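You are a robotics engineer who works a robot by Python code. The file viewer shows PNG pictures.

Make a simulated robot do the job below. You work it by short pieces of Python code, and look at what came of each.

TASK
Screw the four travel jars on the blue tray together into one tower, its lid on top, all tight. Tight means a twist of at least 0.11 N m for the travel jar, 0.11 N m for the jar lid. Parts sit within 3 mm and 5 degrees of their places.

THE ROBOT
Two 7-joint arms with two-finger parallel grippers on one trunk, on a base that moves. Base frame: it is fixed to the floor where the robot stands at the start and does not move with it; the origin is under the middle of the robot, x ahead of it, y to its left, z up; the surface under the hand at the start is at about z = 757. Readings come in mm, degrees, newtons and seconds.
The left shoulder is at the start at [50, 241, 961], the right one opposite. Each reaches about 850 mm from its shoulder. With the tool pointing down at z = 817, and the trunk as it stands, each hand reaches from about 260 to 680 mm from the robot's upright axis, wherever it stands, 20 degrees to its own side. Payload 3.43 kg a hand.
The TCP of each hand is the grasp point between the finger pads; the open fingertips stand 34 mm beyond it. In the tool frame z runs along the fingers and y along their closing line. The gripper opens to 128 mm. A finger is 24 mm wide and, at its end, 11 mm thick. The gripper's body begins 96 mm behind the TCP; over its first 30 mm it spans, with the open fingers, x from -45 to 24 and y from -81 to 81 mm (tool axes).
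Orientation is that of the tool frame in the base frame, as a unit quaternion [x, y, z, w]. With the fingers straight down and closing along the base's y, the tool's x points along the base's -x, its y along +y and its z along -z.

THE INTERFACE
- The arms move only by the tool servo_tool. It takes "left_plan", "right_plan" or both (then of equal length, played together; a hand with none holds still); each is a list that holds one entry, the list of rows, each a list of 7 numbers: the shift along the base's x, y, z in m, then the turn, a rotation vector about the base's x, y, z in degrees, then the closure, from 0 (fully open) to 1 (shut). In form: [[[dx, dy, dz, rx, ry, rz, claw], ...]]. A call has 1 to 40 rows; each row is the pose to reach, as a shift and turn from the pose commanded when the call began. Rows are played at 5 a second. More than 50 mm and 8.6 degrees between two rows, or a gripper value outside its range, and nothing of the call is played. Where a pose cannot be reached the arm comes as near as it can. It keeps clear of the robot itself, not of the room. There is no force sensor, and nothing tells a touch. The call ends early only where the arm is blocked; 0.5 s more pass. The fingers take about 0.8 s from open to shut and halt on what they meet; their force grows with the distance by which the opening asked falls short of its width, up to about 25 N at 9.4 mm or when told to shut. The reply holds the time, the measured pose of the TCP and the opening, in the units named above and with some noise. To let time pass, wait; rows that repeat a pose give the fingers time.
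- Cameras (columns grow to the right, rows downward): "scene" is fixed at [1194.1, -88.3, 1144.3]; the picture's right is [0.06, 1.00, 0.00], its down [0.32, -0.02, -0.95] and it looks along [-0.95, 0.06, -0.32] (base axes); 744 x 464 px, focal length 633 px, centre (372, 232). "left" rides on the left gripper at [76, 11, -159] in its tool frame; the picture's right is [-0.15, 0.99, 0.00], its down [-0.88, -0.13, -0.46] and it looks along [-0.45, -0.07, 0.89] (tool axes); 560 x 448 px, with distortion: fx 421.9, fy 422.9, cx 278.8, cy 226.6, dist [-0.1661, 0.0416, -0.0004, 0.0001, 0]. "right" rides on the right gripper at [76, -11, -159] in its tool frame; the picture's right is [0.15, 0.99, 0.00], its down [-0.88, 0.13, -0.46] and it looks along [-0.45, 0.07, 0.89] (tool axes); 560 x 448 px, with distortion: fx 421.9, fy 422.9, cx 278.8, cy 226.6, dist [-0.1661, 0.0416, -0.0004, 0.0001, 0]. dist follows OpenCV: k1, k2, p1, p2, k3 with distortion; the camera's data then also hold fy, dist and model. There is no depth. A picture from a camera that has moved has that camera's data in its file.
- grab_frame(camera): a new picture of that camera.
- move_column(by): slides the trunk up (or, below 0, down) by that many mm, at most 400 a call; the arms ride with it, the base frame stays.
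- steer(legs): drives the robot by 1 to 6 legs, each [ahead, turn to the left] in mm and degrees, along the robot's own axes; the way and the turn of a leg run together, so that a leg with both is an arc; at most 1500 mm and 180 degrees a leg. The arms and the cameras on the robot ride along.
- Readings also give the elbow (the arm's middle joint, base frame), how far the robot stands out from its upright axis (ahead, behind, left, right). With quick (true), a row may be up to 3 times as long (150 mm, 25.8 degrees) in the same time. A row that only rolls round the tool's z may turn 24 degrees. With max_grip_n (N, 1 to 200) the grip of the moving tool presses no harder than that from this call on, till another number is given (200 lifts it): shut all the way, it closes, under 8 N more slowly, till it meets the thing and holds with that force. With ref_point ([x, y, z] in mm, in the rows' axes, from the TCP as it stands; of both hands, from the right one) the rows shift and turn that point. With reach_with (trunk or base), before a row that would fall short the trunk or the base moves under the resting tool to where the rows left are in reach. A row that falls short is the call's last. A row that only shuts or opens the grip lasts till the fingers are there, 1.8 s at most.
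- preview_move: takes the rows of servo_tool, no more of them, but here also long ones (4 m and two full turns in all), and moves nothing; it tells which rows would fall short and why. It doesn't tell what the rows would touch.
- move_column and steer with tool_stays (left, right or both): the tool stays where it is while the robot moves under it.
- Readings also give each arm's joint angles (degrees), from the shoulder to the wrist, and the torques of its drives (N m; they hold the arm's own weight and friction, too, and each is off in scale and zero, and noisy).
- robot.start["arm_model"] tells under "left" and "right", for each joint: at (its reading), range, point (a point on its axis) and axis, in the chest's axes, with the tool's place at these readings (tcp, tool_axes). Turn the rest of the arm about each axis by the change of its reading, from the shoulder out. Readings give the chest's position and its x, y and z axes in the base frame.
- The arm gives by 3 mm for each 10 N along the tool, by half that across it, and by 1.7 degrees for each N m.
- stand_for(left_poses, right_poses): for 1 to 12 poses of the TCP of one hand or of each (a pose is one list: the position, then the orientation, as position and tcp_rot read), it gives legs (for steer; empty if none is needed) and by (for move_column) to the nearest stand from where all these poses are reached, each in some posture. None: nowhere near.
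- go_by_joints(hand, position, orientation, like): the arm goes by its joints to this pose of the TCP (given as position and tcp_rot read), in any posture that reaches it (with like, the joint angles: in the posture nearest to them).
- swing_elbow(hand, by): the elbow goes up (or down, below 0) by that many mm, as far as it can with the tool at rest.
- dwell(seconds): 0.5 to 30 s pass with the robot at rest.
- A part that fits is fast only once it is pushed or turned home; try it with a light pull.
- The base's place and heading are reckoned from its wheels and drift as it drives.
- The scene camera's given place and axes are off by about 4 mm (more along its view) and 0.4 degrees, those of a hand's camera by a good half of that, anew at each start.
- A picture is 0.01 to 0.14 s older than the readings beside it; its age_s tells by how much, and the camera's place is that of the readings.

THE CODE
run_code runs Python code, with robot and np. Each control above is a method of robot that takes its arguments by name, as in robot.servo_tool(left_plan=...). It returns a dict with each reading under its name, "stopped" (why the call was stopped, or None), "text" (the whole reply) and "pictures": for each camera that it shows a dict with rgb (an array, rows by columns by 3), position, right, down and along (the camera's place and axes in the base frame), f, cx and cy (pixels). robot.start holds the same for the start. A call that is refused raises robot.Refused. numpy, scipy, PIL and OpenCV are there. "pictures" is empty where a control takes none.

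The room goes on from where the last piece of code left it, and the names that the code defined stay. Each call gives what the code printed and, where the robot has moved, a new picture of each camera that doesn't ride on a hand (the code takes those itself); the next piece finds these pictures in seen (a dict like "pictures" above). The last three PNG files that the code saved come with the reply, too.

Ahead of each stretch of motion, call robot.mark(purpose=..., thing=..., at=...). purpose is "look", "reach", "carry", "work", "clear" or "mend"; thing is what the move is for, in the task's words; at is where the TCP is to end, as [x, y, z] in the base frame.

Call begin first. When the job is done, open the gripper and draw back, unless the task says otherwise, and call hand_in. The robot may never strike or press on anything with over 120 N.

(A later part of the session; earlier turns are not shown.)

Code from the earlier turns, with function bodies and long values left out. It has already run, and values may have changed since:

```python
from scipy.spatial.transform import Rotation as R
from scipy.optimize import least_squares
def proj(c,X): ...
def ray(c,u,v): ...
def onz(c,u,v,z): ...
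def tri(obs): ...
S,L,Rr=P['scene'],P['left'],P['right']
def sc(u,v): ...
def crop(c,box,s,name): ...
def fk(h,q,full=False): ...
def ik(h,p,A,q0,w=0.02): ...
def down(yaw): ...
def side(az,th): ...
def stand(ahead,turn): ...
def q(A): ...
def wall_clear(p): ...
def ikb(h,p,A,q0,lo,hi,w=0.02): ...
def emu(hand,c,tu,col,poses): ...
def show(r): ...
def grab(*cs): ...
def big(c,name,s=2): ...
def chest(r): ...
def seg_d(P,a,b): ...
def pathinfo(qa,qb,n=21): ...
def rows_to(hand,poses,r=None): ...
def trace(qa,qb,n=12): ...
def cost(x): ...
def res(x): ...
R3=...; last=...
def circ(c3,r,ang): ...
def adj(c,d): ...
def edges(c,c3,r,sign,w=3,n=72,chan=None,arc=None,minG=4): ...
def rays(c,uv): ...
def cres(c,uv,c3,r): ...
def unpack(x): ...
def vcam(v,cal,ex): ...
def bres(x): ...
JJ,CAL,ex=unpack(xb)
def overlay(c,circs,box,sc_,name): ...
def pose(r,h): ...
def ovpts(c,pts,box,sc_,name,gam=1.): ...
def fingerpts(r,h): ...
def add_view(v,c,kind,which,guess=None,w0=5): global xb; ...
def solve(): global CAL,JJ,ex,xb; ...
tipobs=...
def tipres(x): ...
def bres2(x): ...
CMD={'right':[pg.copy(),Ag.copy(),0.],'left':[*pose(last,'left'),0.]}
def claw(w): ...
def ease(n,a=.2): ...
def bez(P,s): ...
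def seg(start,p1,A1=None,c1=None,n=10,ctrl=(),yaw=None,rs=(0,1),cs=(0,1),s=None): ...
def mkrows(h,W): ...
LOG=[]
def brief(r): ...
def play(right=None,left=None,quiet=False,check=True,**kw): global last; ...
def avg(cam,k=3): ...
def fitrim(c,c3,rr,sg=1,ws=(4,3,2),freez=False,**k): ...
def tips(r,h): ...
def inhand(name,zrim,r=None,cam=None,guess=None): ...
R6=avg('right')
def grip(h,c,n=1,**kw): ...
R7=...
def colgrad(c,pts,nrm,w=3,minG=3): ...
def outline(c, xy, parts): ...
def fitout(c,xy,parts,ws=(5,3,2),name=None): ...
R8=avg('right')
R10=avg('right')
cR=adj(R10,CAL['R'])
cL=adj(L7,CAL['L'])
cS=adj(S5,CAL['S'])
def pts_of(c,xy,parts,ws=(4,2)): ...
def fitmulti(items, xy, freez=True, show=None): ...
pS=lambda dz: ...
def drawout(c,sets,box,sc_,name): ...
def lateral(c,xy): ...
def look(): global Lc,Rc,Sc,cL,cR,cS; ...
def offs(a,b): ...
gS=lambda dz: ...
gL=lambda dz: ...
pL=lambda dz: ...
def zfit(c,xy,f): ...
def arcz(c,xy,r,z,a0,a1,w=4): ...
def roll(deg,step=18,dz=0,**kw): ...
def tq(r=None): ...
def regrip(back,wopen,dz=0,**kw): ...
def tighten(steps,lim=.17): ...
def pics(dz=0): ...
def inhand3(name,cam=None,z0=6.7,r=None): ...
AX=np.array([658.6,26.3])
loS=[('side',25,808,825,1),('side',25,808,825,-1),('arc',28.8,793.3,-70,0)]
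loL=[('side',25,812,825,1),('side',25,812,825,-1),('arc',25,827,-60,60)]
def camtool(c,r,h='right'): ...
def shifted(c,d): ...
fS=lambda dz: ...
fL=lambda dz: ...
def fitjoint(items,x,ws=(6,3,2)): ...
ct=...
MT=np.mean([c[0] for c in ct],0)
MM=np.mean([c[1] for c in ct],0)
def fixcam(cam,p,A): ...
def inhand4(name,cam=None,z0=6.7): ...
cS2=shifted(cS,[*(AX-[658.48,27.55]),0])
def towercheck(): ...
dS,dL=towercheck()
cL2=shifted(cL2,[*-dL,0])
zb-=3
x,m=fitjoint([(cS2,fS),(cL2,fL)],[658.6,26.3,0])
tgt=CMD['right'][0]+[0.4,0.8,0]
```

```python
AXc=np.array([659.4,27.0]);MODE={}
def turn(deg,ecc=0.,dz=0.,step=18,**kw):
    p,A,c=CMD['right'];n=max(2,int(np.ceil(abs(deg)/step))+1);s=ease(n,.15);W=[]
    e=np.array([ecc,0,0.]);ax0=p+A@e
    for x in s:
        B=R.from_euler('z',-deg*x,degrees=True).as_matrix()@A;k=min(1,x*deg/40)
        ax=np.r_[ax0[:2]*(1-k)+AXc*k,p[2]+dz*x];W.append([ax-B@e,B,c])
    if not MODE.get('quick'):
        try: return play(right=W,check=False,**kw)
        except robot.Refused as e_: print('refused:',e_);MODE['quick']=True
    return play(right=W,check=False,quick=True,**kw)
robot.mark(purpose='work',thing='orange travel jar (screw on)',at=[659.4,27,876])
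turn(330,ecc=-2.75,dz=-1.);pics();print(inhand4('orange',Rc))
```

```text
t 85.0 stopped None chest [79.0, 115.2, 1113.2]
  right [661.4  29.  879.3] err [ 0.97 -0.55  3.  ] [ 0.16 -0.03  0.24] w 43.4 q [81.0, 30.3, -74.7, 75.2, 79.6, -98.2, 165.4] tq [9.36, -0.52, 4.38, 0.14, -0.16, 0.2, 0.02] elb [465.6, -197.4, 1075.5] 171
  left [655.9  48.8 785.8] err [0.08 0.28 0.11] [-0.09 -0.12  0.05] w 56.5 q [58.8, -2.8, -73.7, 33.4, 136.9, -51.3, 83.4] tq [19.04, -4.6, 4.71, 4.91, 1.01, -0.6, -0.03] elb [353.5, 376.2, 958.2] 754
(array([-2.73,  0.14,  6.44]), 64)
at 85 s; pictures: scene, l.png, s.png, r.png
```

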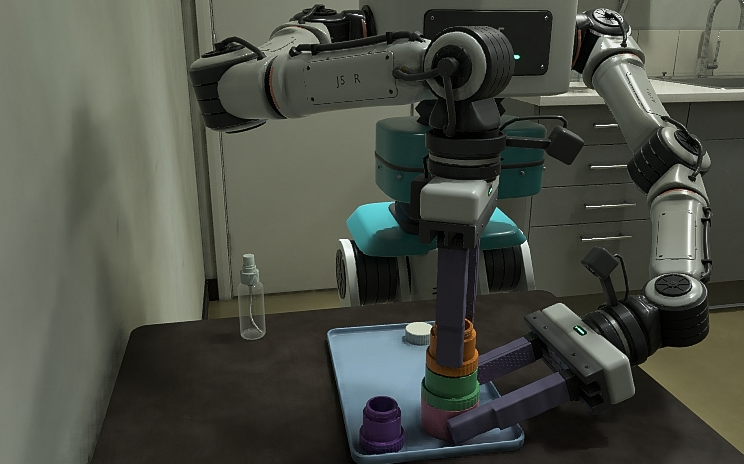

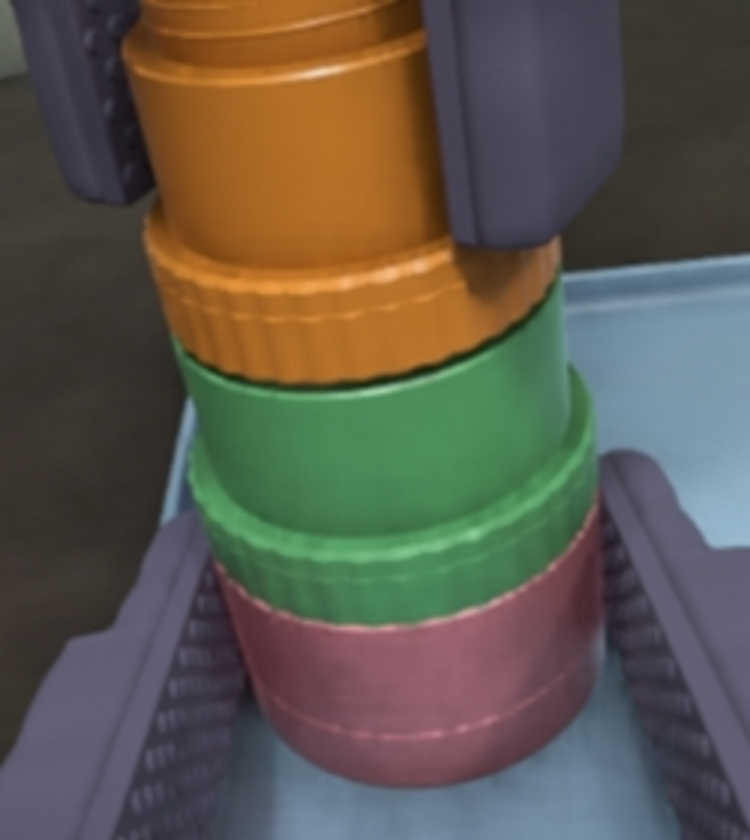

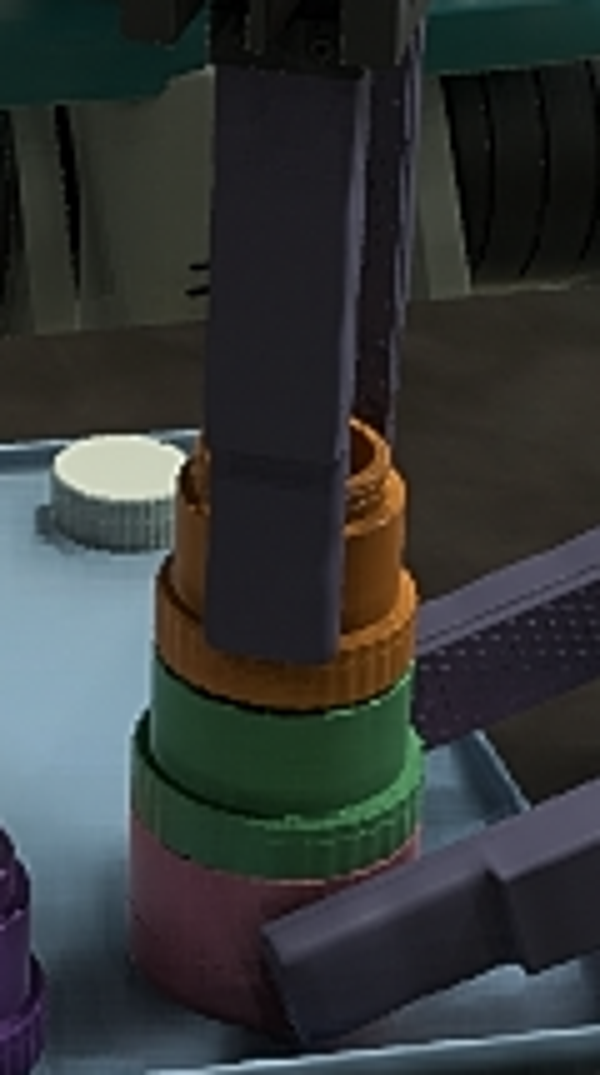

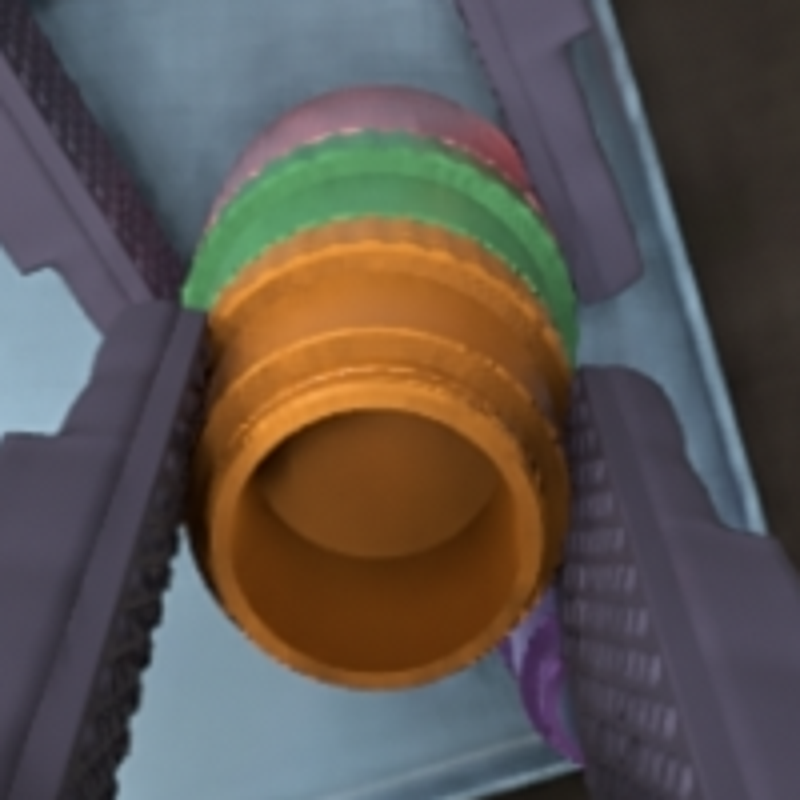

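```python
def regrip2(back,wopen,z,**kw):
    p,A,_=CMD['right'];W=[[p,A,claw(wopen)]]
    n=int(np.ceil(back/21))+1;W+=seg(W[-1],np.r_[AXc,z],n=n,yaw=back,s=ease(n,.1));W.append([W[-1][0],W[-1][1],1.])
    return play(right=W,check=False,**kw)
def tighten2(steps,ecc,dzs,lim=.19):
    tot=0
    for d,dz in zip(steps,dzs+[0]*10):
        d=min(d,167-last['right_joint angles'][6])
        if d<4: break
        r=turn(d,ecc,dz,step=18 if d>60 else 14,quiet=True);p,A=pose(r,'right');tot+=d
        print(round(tot),'j7',r['right_joint angles'][6],'tq',tq(),'p',p,'w',r['right_grip_width'],'R',r['right_joint torques'])
        if tq()>lim: return True
    return False
AXc=np.array([659.2,26.8])
regrip2(275,56,877.5)
o,n=inhand4('orange');print(o,n)
print(tighten2([150,35,22,22,22,22],o[0],[-1.2,-.3]));pics()
```

```text
t 90.6 stopped None chest [79.8, 114.1, 1112.2]
  right [659.8  26.1 876.9] err [ 0.6 -0.7 -0.6] [-0.02 -0.11 -0.14] w 43.3 q [86.5, 31.7, -83.9, 75.9, 86.0, -93.4, -108.3] tq [11.27, -0.44, 5.21, 0.26, 0.02, -0.1, -0.02] elb [469.0, -204.5, 1101.3] 163
  left [655.8  48.6 785.8] err [-0.02  0.08  0.11] [-0.08 -0.25  0.14] w 56.5 q [58.9, -2.5, -73.8, 34.2, 136.8, -51.0, 83.8] tq [18.59, -2.8, 4.58, 4.56, 0.84, 0.02, -0.02] elb [353.9, 380.1, 959.4] 757
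[-0.14  0.11  5.64] 63
150 j7 41.1 tq 0.02 p [659.4  27.1 876.3] w 43.3 R [10.76, -0.16, 5.35, 0.49, -0.04, -0.25, 0.02]
185 j7 76.2 tq 0.0 p [659.4  27.2 876. ] w 43.3 R [11.04, -0.47, 5.43, 0.18, -0.07, -0.21, 0.0]
207 j7 98.1 tq 0.23 p [659.1  27.4 875.9] w 43.3 R [10.84, 0.2, 5.55, 0.24, -0.15, 0.04, 0.23]
True
at 95 s; pictures: scene, l.png, s.png, r.png
```

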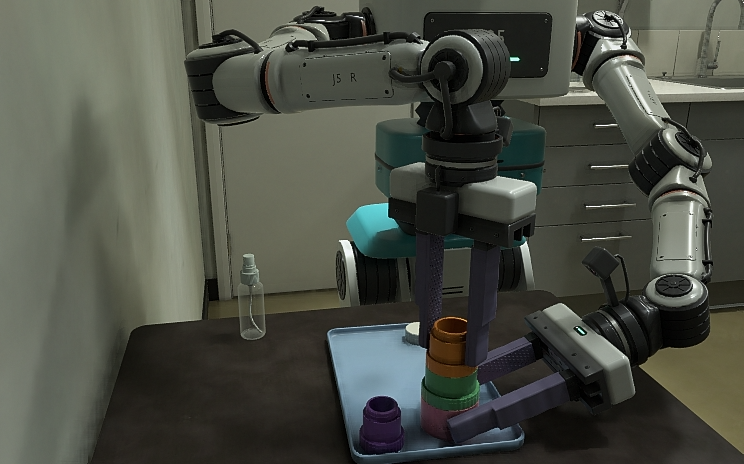

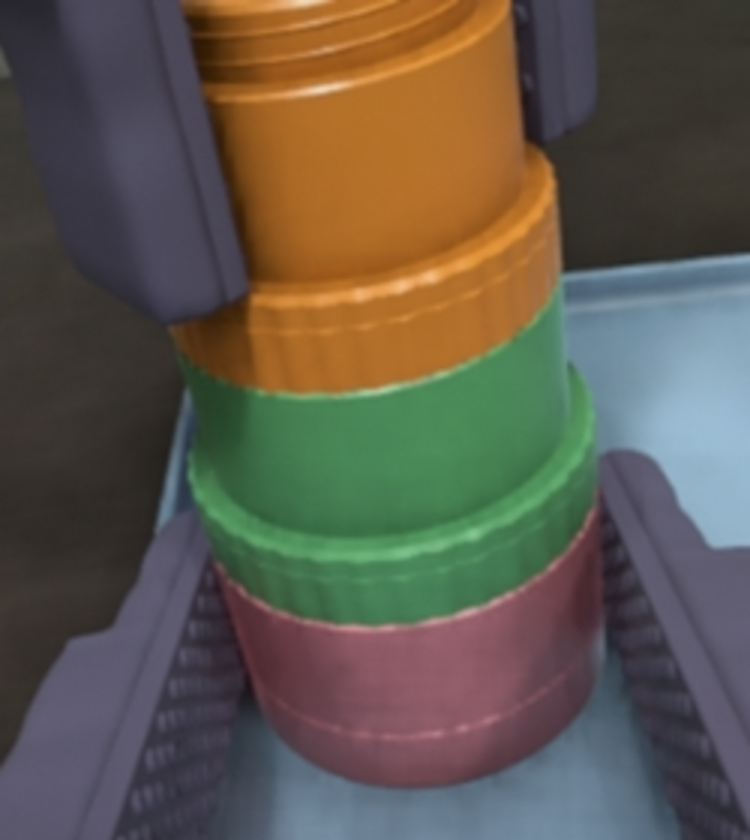

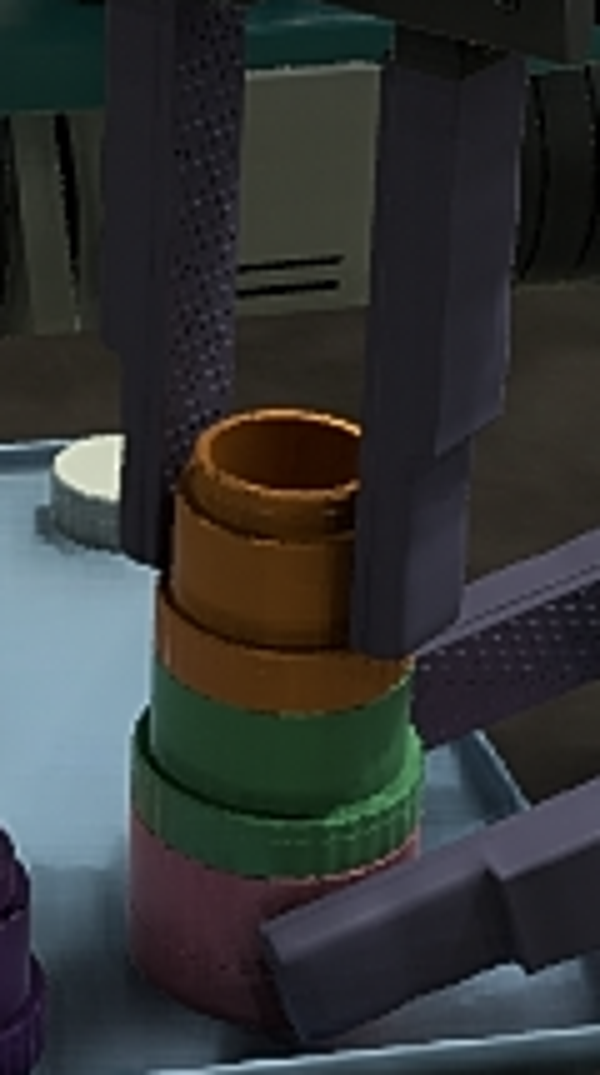

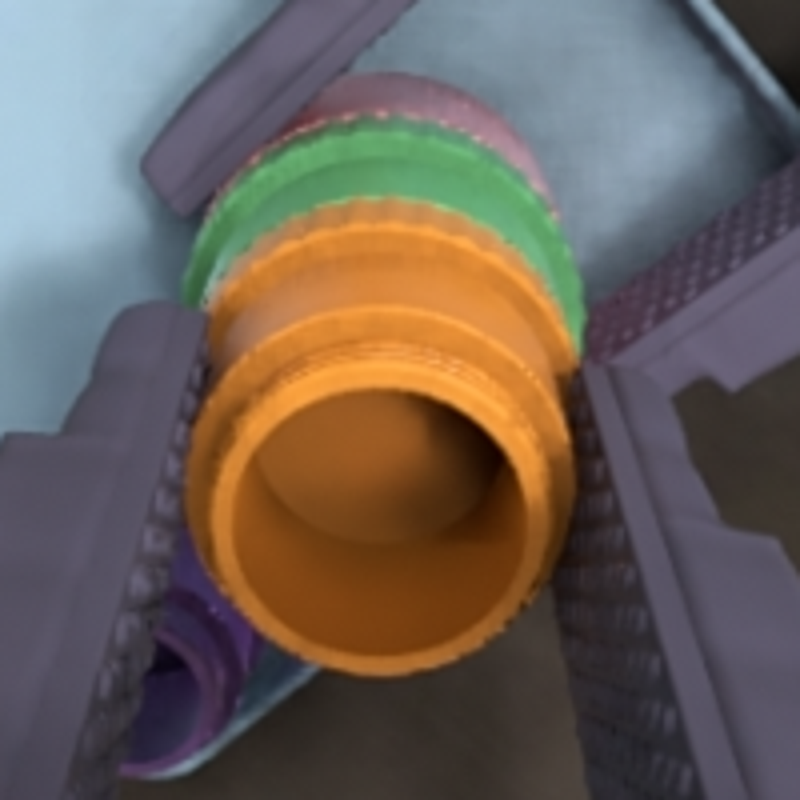

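```python
def yaw_of(A): return np.degrees(np.arctan2(A[1,1],A[0,1]))-90
print('purple',fitrim(cS,[685.9,-41.9,801.6],12.26))
pp_=np.array([685.5,-42.5,808.5])
p,A,_=CMD['right'];y0=yaw_of(A);print(y0)
robot.mark(purpose='clear',thing='orange travel jar',at=[p[0],p[1],915])
grip('right',claw(57),quiet=True)
robot.mark(purpose='reach',thing='purple travel jar',at=list(pp_))
def spline_path(start,pts,n,yaw,c1=None,rs=(0,1),cs=(0,1),rad=14,a=.2):
    # polyline with rounded corners
    P=[np.array(start[0],float)]+[np.array(x,float) for x in pts];Q=[P[0]]
    for i in range(1,len(P)-1):
        u=P[i-1]-P[i];v=P[i+1]-P[i];r_=rad if np.isscalar(rad) else rad[i-1]
        a_=P[i]+u/np.linalg.norm(u)*min(r_,np.linalg.norm(u)*(1 if i==1 else .5));b_=P[i]+v/np.linalg.norm(v)*min(r_,np.linalg.norm(v)*(1 if i==len(P)-2 else .5))
        Q+=[(1-t)**2*a_+2*t*(1-t)*P[i]+t*t*b_ for t in np.linspace(0,1,20)]
    Q=np.array(Q+[P[-1]]);d=np.r_[0,np.cumsum(np.linalg.norm(np.diff(Q,axis=0),axis=1)+1e-9)];d/=d[-1];s=ease(n,a)
    X=np.stack([np.interp(s,d,Q[:,i]) for i in range(3)],1);c0=start[2];c1=c0 if c1 is None else c1;f=lambda x,ab:float(np.clip((x-ab[0])/(ab[1]-ab[0]),0,1))
    return [[x,R.from_euler('z',yaw*f(t,rs),degrees=True).as_matrix()@start[1],c0+(c1-c0)*f(t,cs)] for x,t in zip(X,s)]
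def play_try(mk,n1,n2,**kw):
    try: return play(right=mk(n1),**kw)
    except robot.Refused as e_: print('refused:',e_);return play(right=mk(n2),**kw)
mk=lambda n:spline_path(CMD['right'],[[p[0],p[1],925],[pp_[0],pp_[1],925],pp_+[0,0,46]],n,111-y0,claw(54),rs=(0,.72),cs=(.4,.7),rad=[18,26])
print(np.array([[*w[0],yaw_of(w[1])] for w in mk(19)]))
play_try(mk,19,33)
look();big(Rc,'r.png')
print(inhand4('purple',Rc,z0=last['right_position'][2]-801.6),fitrim(cR,[685.5,-42.5,801.6],12.26),fitrim(cS,[685.9,-41.9,801.6],12.26))
```

```text
purple (array([685.57, -42.45, 801.6 ]), 41, 0.26)
-43.99999999999998
[[ 659.1    26.9   879.07  -40.27]
 [ 659.1    26.9   885.    -33.07]
 [ 659.1    26.9   893.8   -22.37]
 [ 659.1    26.9   904.68   -9.14]
 [ 659.57   25.66  915.42    4.09]
 [ 662.12   18.96  923.23   17.32]
 [ 665.91    9.    925.     30.56]
 [ 669.78   -1.17  925.     43.79]
 [ 673.65  -11.35  925.     57.02]
 [ 677.52  -21.52  924.85   70.26]
 [ 681.26  -31.35  922.28   83.49]
 [ 684.12  -38.87  915.17 -263.28]
 [ 685.36  -42.12  904.94 -250.05]
 [ 685.5   -42.5   894.07 -249.  ]
 [ 685.5   -42.5   883.18 -249.  ]
 [ 685.5   -42.5   872.3  -249.  ]
 [ 685.5   -42.5   863.5  -249.  ]
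 [ 685.5   -42.5   857.57 -249.  ]
 [ 685.5   -42.5   854.5  -249.  ]]
refused: row 3 steps farther than a row can; nothing moved
t 102.7 stopped None chest [79.4, 114.9, 1112.2]
  right [685.9 -42.8 854. ] err [ 0.4 -0.3 -0.5] [-0.19  0.13  0.03] w 54.5 q [82.4, 37.5, -81.0, 71.2, 82.9, -92.4, -67.2] tq [10.99, -0.28, 4.93, 0.4, -0.02, -0.02, 0.0] elb [453.8, -233.1, 1081.0] 137
  left [655.9  48.7 785.8] err [0.08 0.18 0.11] [-0.08 -0.25  0.14] w 56.5 q [58.8, -2.6, -73.7, 33.9, 136.9, -51.1, 83.7] tq [18.84, -3.35, 4.52, 4.57, 0.77, -0.09, 0.03] elb [351.6, 378.4, 956.7] 756
(array([-0.41,  0.43, 53.03]), 73) (array([684.71, -44.17, 801.6 ]), 72, 0.14) (array([685.75, -42.46, 801.6 ]), 41, 0.19)
at 103 s; pictures: scene, r.png
```

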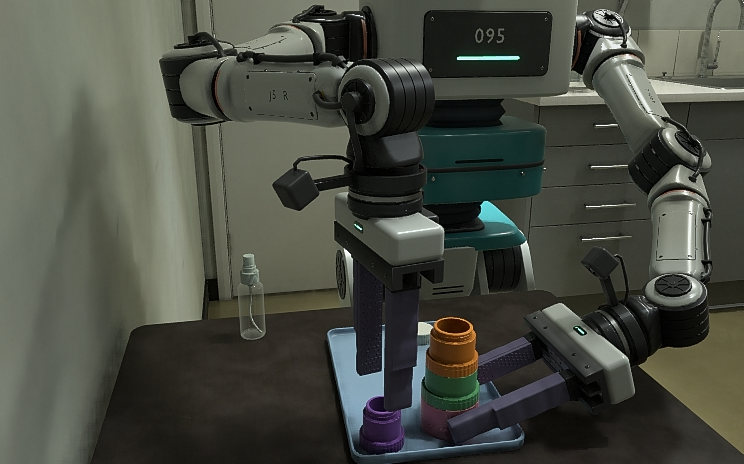

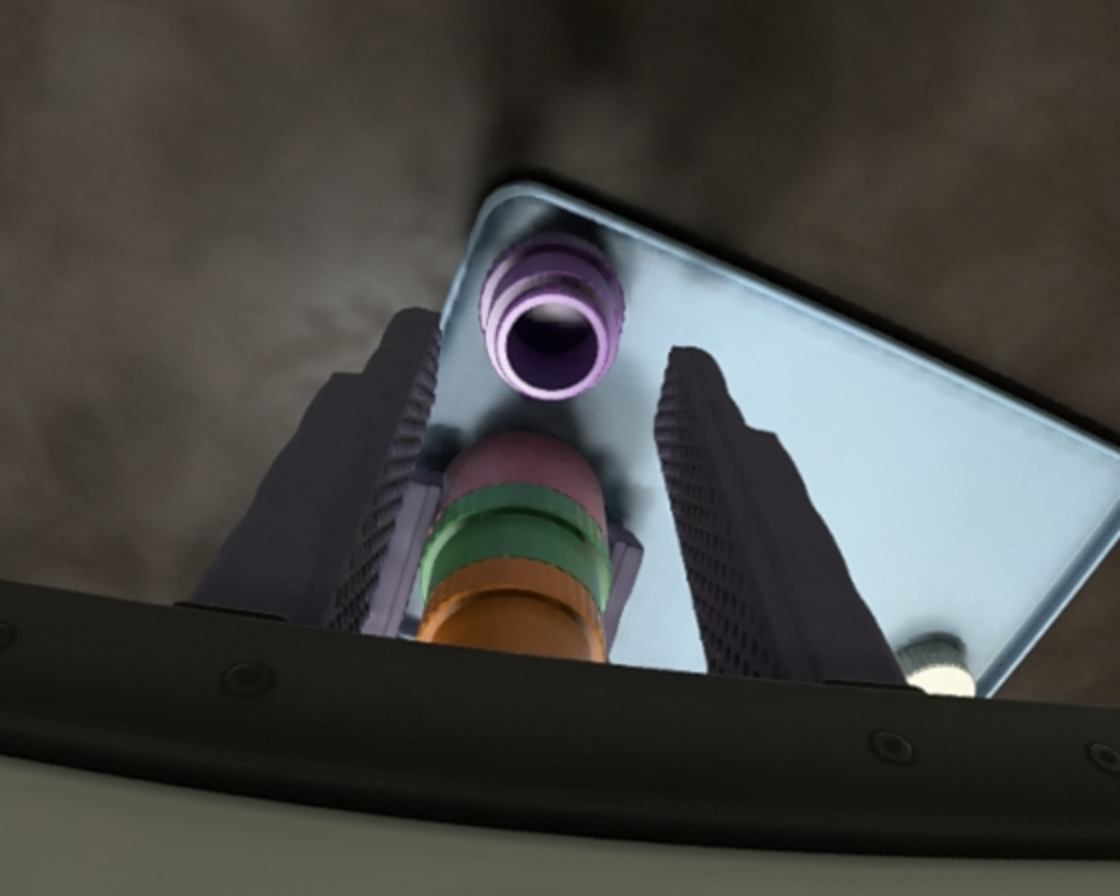

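```python
print('tower top in scene',fitrim(cS,[658.5,27.5,869],15.72))
TS=fitrim(cS,[658.5,27.5,869],15.72)[0]
p,A,c=CMD['right'];pp_=np.r_[(p+A@[-.4,.2,0])[:2],808.5]
play(right=seg(CMD['right'],pp_,n=6))
o,n=inhand4('purple');print(o,n)
if abs(o[0])<1.8 and abs(o[1])<3 and abs(last['right_position'][2]-808.5)<2.5:
    grip('right',1.,max_grip_n=14);o,n=inhand4('purple');print(o,n)
    if 33<last['right_grip_width']<39:
        hov=np.r_[AXc,920.5]-down(218)[:,0]*o[0]
        robot.mark(purpose='carry',thing='purple travel jar onto the orange travel jar',at=list(hov))
        mk=lambda n:spline_path(CMD['right'],[[pp_[0],pp_[1],938],[hov[0],hov[1],938],hov],n,107,rs=(.1,.97),rad=[26,16])
        play_try(mk,19,22)
pics()
```

```text
tower top in scene (array([658.61,  27.24, 869.  ]), 72, 0.17)
t 104.2 stopped None chest [79.5, 115.2, 1110.1]
  right [685.8 -41.  807.9] err [ 0.63  1.2  -0.6 ] [-0.12  0.22  0.03] w 54.5 q [79.2, 36.9, -83.8, 70.0, 82.1, -87.0, -67.6] tq [11.22, 0.09, 5.25, 0.59, -0.04, 0.02, -0.06] elb [455.2, -233.7, 1063.3] 136
  left [655.9  48.7 785.8] err [0.08 0.18 0.11] [-0.08 -0.25  0.14] w 56.5 q [59.0, -2.3, -73.9, 34.6, 136.8, -50.9, 84.1] tq [18.61, -3.48, 4.77, 3.76, 0.78, -0.07, -0.05] elb [353.1, 381.0, 956.7] 758
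[0.48 0.37 6.36] 70
t 105.6 stopped None chest [79.5, 115.3, 1110.1]
  right [685.8 -40.9 808. ] err [ 0.63  1.3  -0.5 ] [-0.12  0.22  0.03] w 36.0 q [79.2, 36.9, -83.7, 70.0, 82.0, -87.0, -67.6] tq [11.1, 0.12, 5.11, 0.55, 0.01, -0.06, 0.0] elb [455.2, -233.7, 1063.3] 136
  left [655.9  48.7 785.8] err [0.08 0.18 0.11] [-0.08 -0.25  0.14] w 56.5 q [59.0, -2.3, -73.9, 34.6, 136.8, -50.9, 84.1] tq [18.8, -3.39, 4.48, 4.5, 0.79, -0.09, 0.0] elb [353.1, 381.0, 956.7] 758
[0.44 0.21 6.66] 68
t 109.7 stopped None chest [79.5, 115.2, 1110.2]
  right [658.4  25.2 920.3] err [-0.45 -1.33 -0.2 ] [ 0.07  0.15 -0.08] w 36.0 q [89.9, 31.3, -81.1, 75.1, 87.8, -98.6, -163.7] tq [10.89, -0.05, 5.52, 0.48, 0.09, 0.09, -0.06] elb [469.4, -204.5, 1113.6] 163
  left [655.9  48.7 785.8] err [0.08 0.18 0.11] [-0.08 -0.25  0.14] w 56.5 q [59.0, -2.3, -73.8, 34.5, 136.8, -50.9, 84.1] tq [18.8, -3.13, 4.45, 4.55, 0.79, -0.15, 0.04] elb [353.1, 381.0, 956.7] 758
at 110 s; pictures: scene, l.png, s.png, r.png
```

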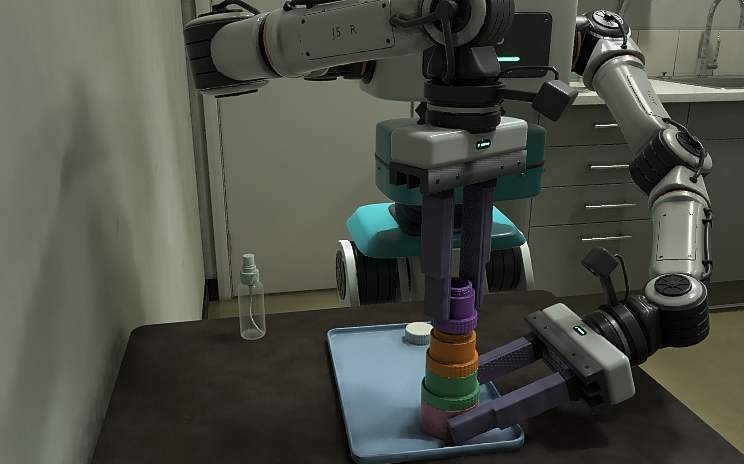

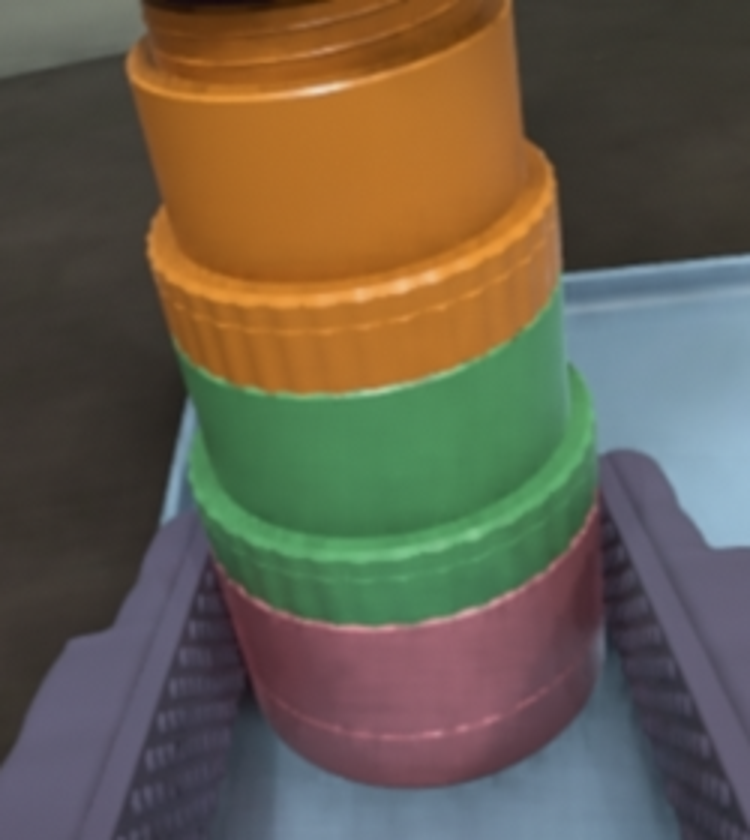

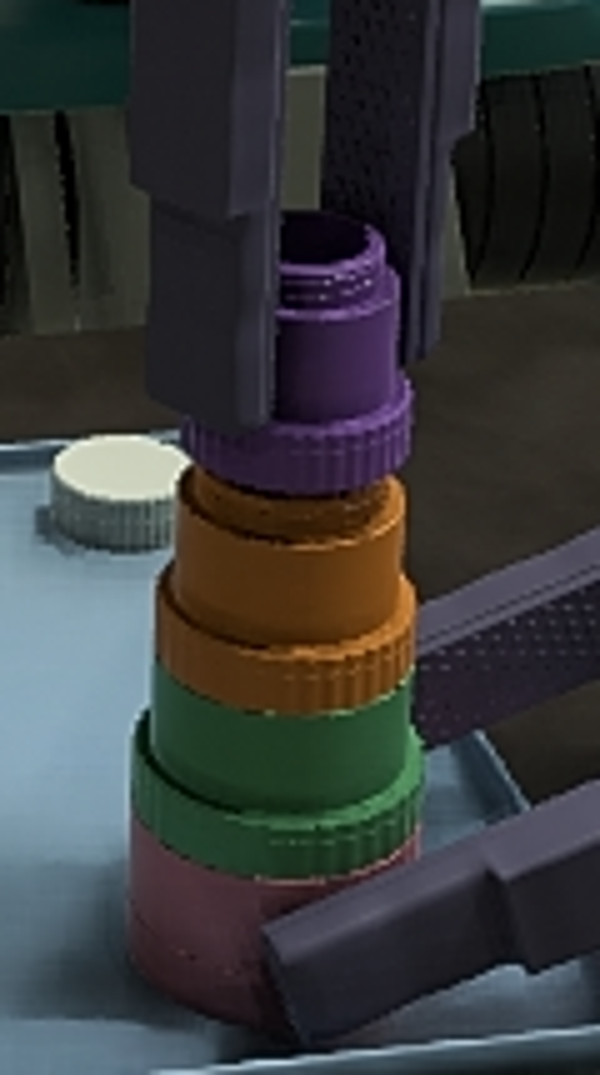

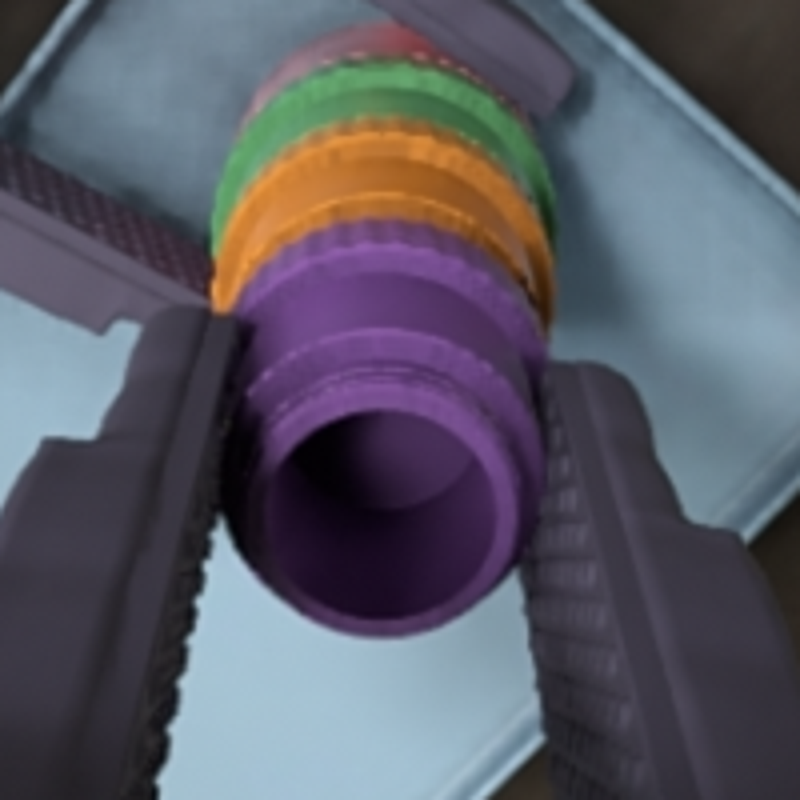

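```python
o,n=inhand4('purple',Rc);print(o,n)
cRf=adj(fixcam(Rc,CMD['right'][0],CMD['right'][1]),CAL['R'])
held=CMD['right'][0]+CMD['right'][1]@o
parts=[('arc',25.3,827,-65,65)]
tR=fitout(cRf,AXc,parts,(4,2));print('tower by R',tR,'held',held,held[:2]-tR[0])
tR2=fitout(cRf,AXc,[('arc',28.8,793.3,-50,50)],(3,2));print(tR2)
zb=held[2]-41.8
loS=[('side',21.6,842,858,1),('side',21.6,842,858,-1),('arc',25.3,827,-70,70)]
upS=[('arc',21.7,zb,-70,70),('side',18,zb+18,zb+30,1),('side',21.8,zb+2,zb+9,1),('side',21.8,zb+1,zb+4,-1)]
a=fitout(cS,TS[:2],loS,(2,2));b=fitout(cS,TS[:2],upS,(3,2));print(a,b,'lateral',lateral(cS,a[0]),lateral(cS,a[0])@(b[0]-a[0]))
drawout(cS,[(a[0],loS),(b[0],upS)],(405,265,505,390),8,'s.png');drawout(cRf,[(tR[0],parts),(tR2[0],[('arc',28.8,793.3,-50,50)])],(210,70,340,190),7,'r.png')
```

```text
[0.65 0.23 6.27] 62
tower by R (array([659.35,  26.33]), 19, 26, 0.32) held [659.5   26.74 914.23] [0.15 0.41]
(array([657.65,  26.54]), 14, 20, 0.5)
(array([658.72,  27.73]), 41, 48, 0.33) (array([659.78,  27.43]), 44, 58, 0.31) lateral [0.19 0.98] -0.09111093216420113
at 110 s; pictures: s.png, r.png
```

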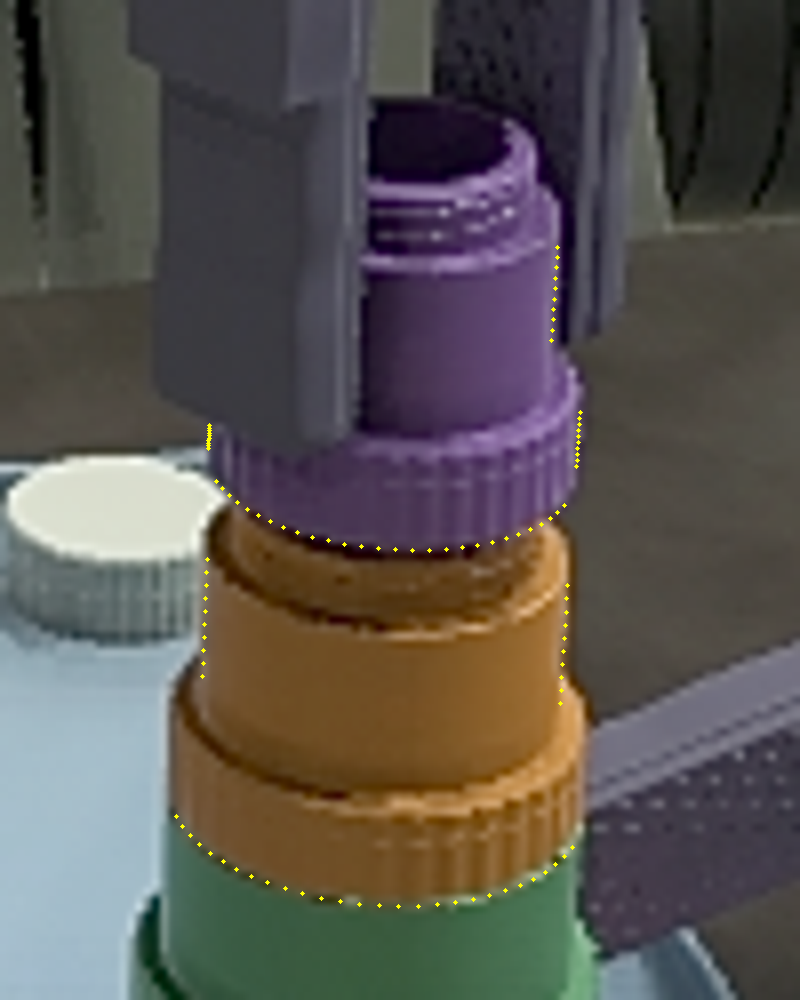

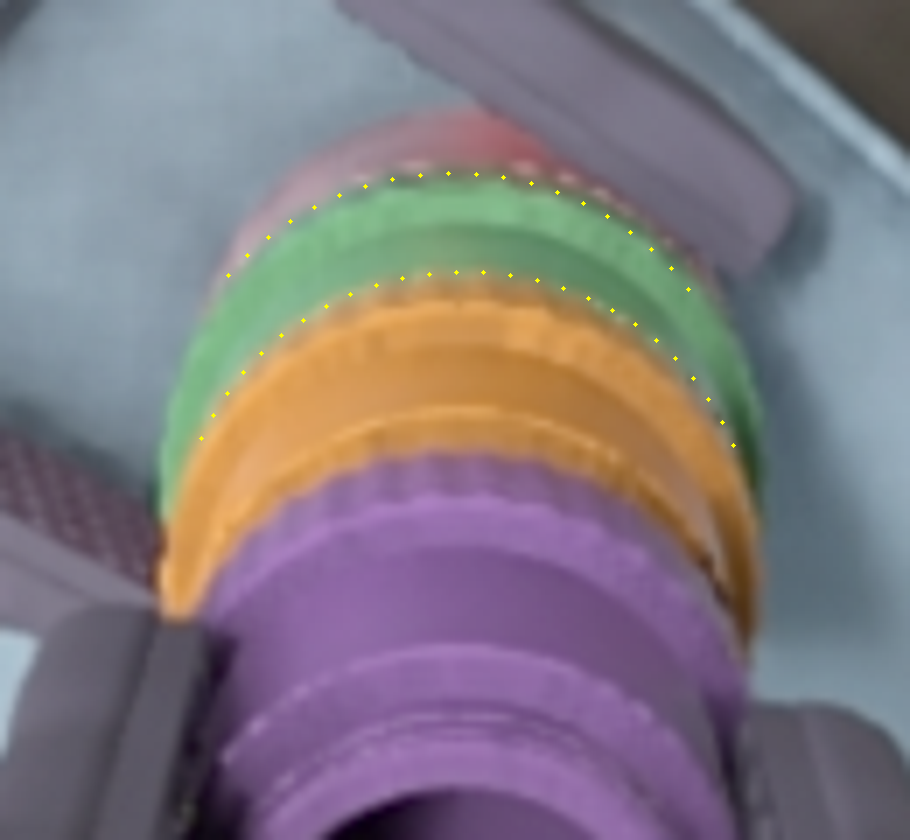

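```python
tgt=CMD['right'][0]+[-.3,-.1,0];tgt[2]=911.3
play(right=seg(CMD['right'],tgt,n=5))
z=last['right_position'][2]
if 912<z<916:
    robot.mark(purpose='work',thing='purple travel jar (screw on)',at=[659.2,26.8,910])
    turn(330,ecc=.5,dz=-1.)
pics();print(inhand4('purple',Rc))
```

```text
t 110.8 stopped None chest [79.1, 115.3, 1110.3]
  right [659.2  25.7 915.3] err [ 0.65 -0.73  4.  ] [-0.11 -0.04 -0.08] w 36.0 q [89.2, 31.4, -81.2, 75.4, 87.3, -98.0, -163.5] tq [8.76, -0.98, 4.34, -0.12, 0.07, 0.26, -0.07] elb [468.8, -204.4, 1108.2] 163
  left [655.8  48.8 785.8] err [-0.02  0.28  0.11] [-0.09 -0.16  0.27] w 56.5 q [59.0, -2.4, -73.8, 34.4, 136.8, -51.0, 84.1] tq [19.35, -3.99, 4.56, 4.32, 0.88, -0.38, -0.08] elb [353.1, 376.8, 958.0] 754
t 115.1 stopped None chest [79.1, 115.2, 1111.1]
  right [659.1  26.6 912.9] err [0.09 0.26 2.6 ] [0.19 0.13 0.08] w 36.0 q [85.7, 30.9, -75.9, 75.3, 83.4, -100.6, 166.0] tq [9.02, -0.27, 4.42, 0.29, -0.08, 0.25, -0.01] elb [469.9, -198.3, 1093.7] 169
  left [655.8  48.7 785.8] err [-0.02  0.18  0.11] [-0.09 -0.12  0.05] w 56.5 q [58.9, -2.4, -73.8, 34.2, 136.8, -51.0, 84.0] tq [18.78, -4.41, 5.25, 4.68, 1.02, -0.45, -0.12] elb [353.1, 376.8, 958.0] 754
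(array([0.75, 0.15, 6.01]), 69)
at 115 s; pictures: scene, l.png, s.png, r.png
```

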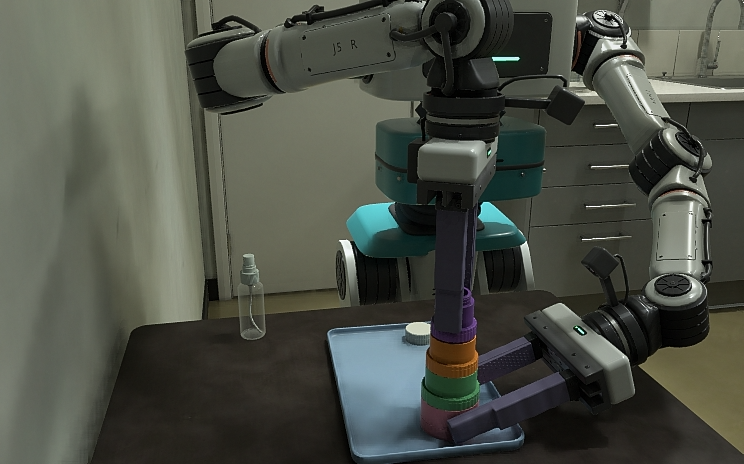

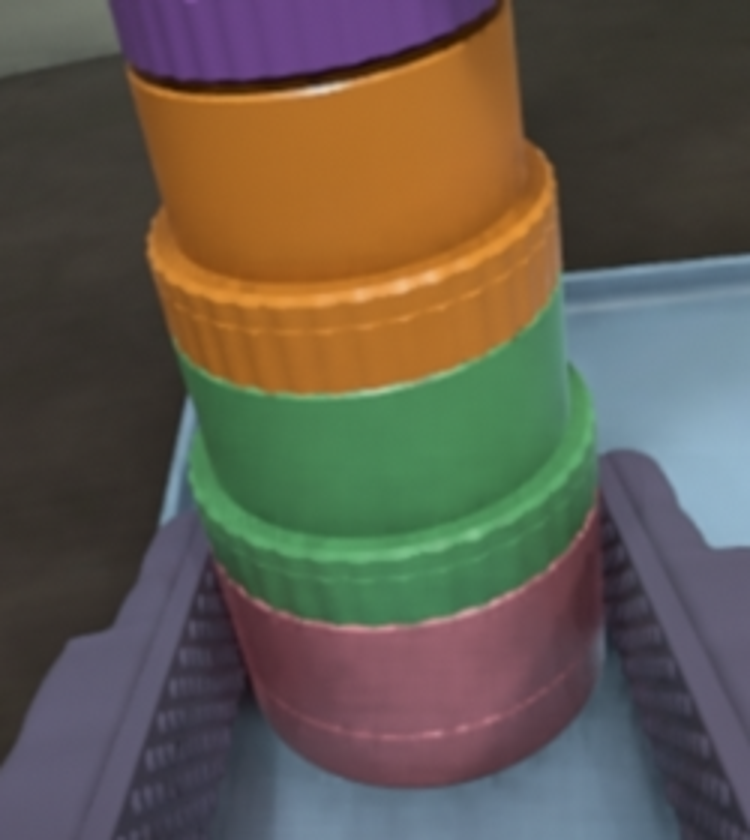

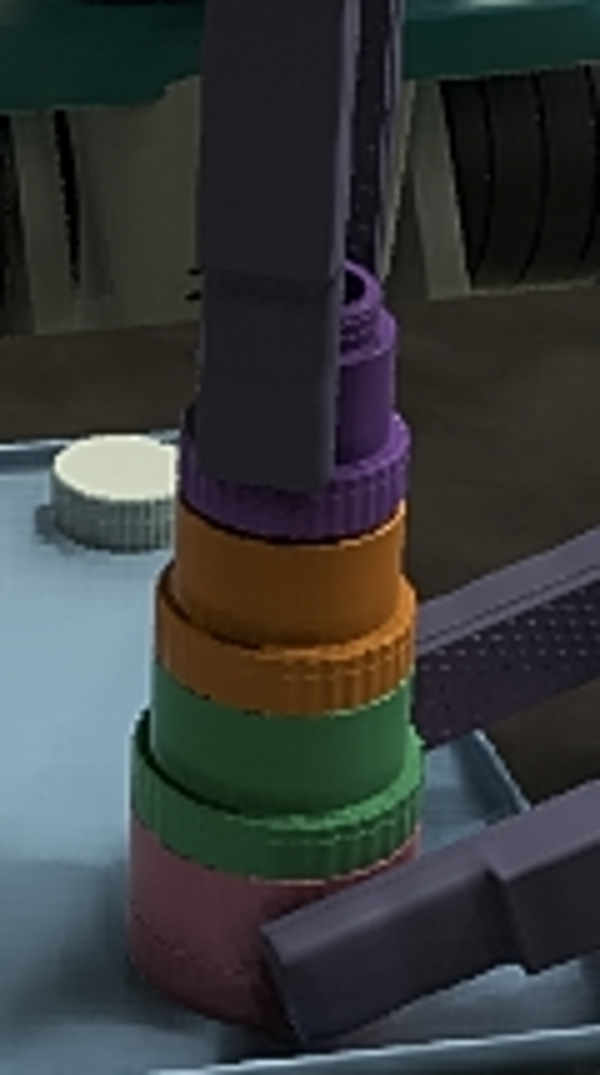

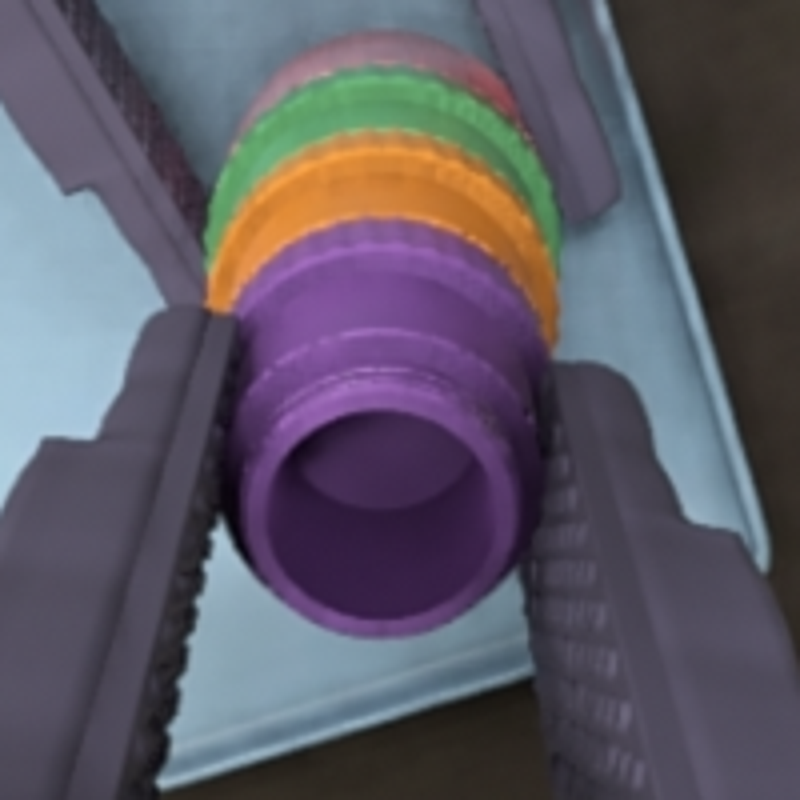

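```python
regrip2(275,49,912.)
o,n=inhand4('purple');print(o,n)
print(tighten2([180,22,15,15,20,20],o[0],[-1.5,-.2]));pics()
```

```text
t 120.1 stopped None chest [78.7, 116.0, 1113.7]
  right [659.2  26.4 911. ] err [ 0.  -0.4 -1. ] [0.02 0.11 0.09] w 35.8 q [87.8, 31.2, -79.8, 75.3, 85.9, -98.2, -108.8] tq [11.28, -0.44, 5.41, 0.29, 0.05, -0.04, -0.01] elb [471.2, -200.1, 1105.0] 167
  left [655.9  48.7 785.8] err [0.08 0.18 0.11] [-0.15 -0.19  0.09] w 56.5 q [58.8, -2.7, -73.7, 33.6, 136.9, -51.2, 83.5] tq [18.75, -3.47, 4.5, 4.52, 0.81, -0.12, -0.01] elb [350.2, 379.0, 958.0] 757
[-0.42  0.14  5.72] 69
180 j7 71.2 tq -0.04 p [659.6  26.6 910.2] w 35.8 R [10.39, -0.24, 5.25, 0.28, 0.0, -0.23, -0.04]
202 j7 93.2 tq 0.2 p [659.5  26.8 910. ] w 35.8 R [11.08, -0.22, 5.81, 0.25, -0.14, -0.11, 0.2]
True
at 124 s; pictures: scene, l.png, s.png, r.png
```

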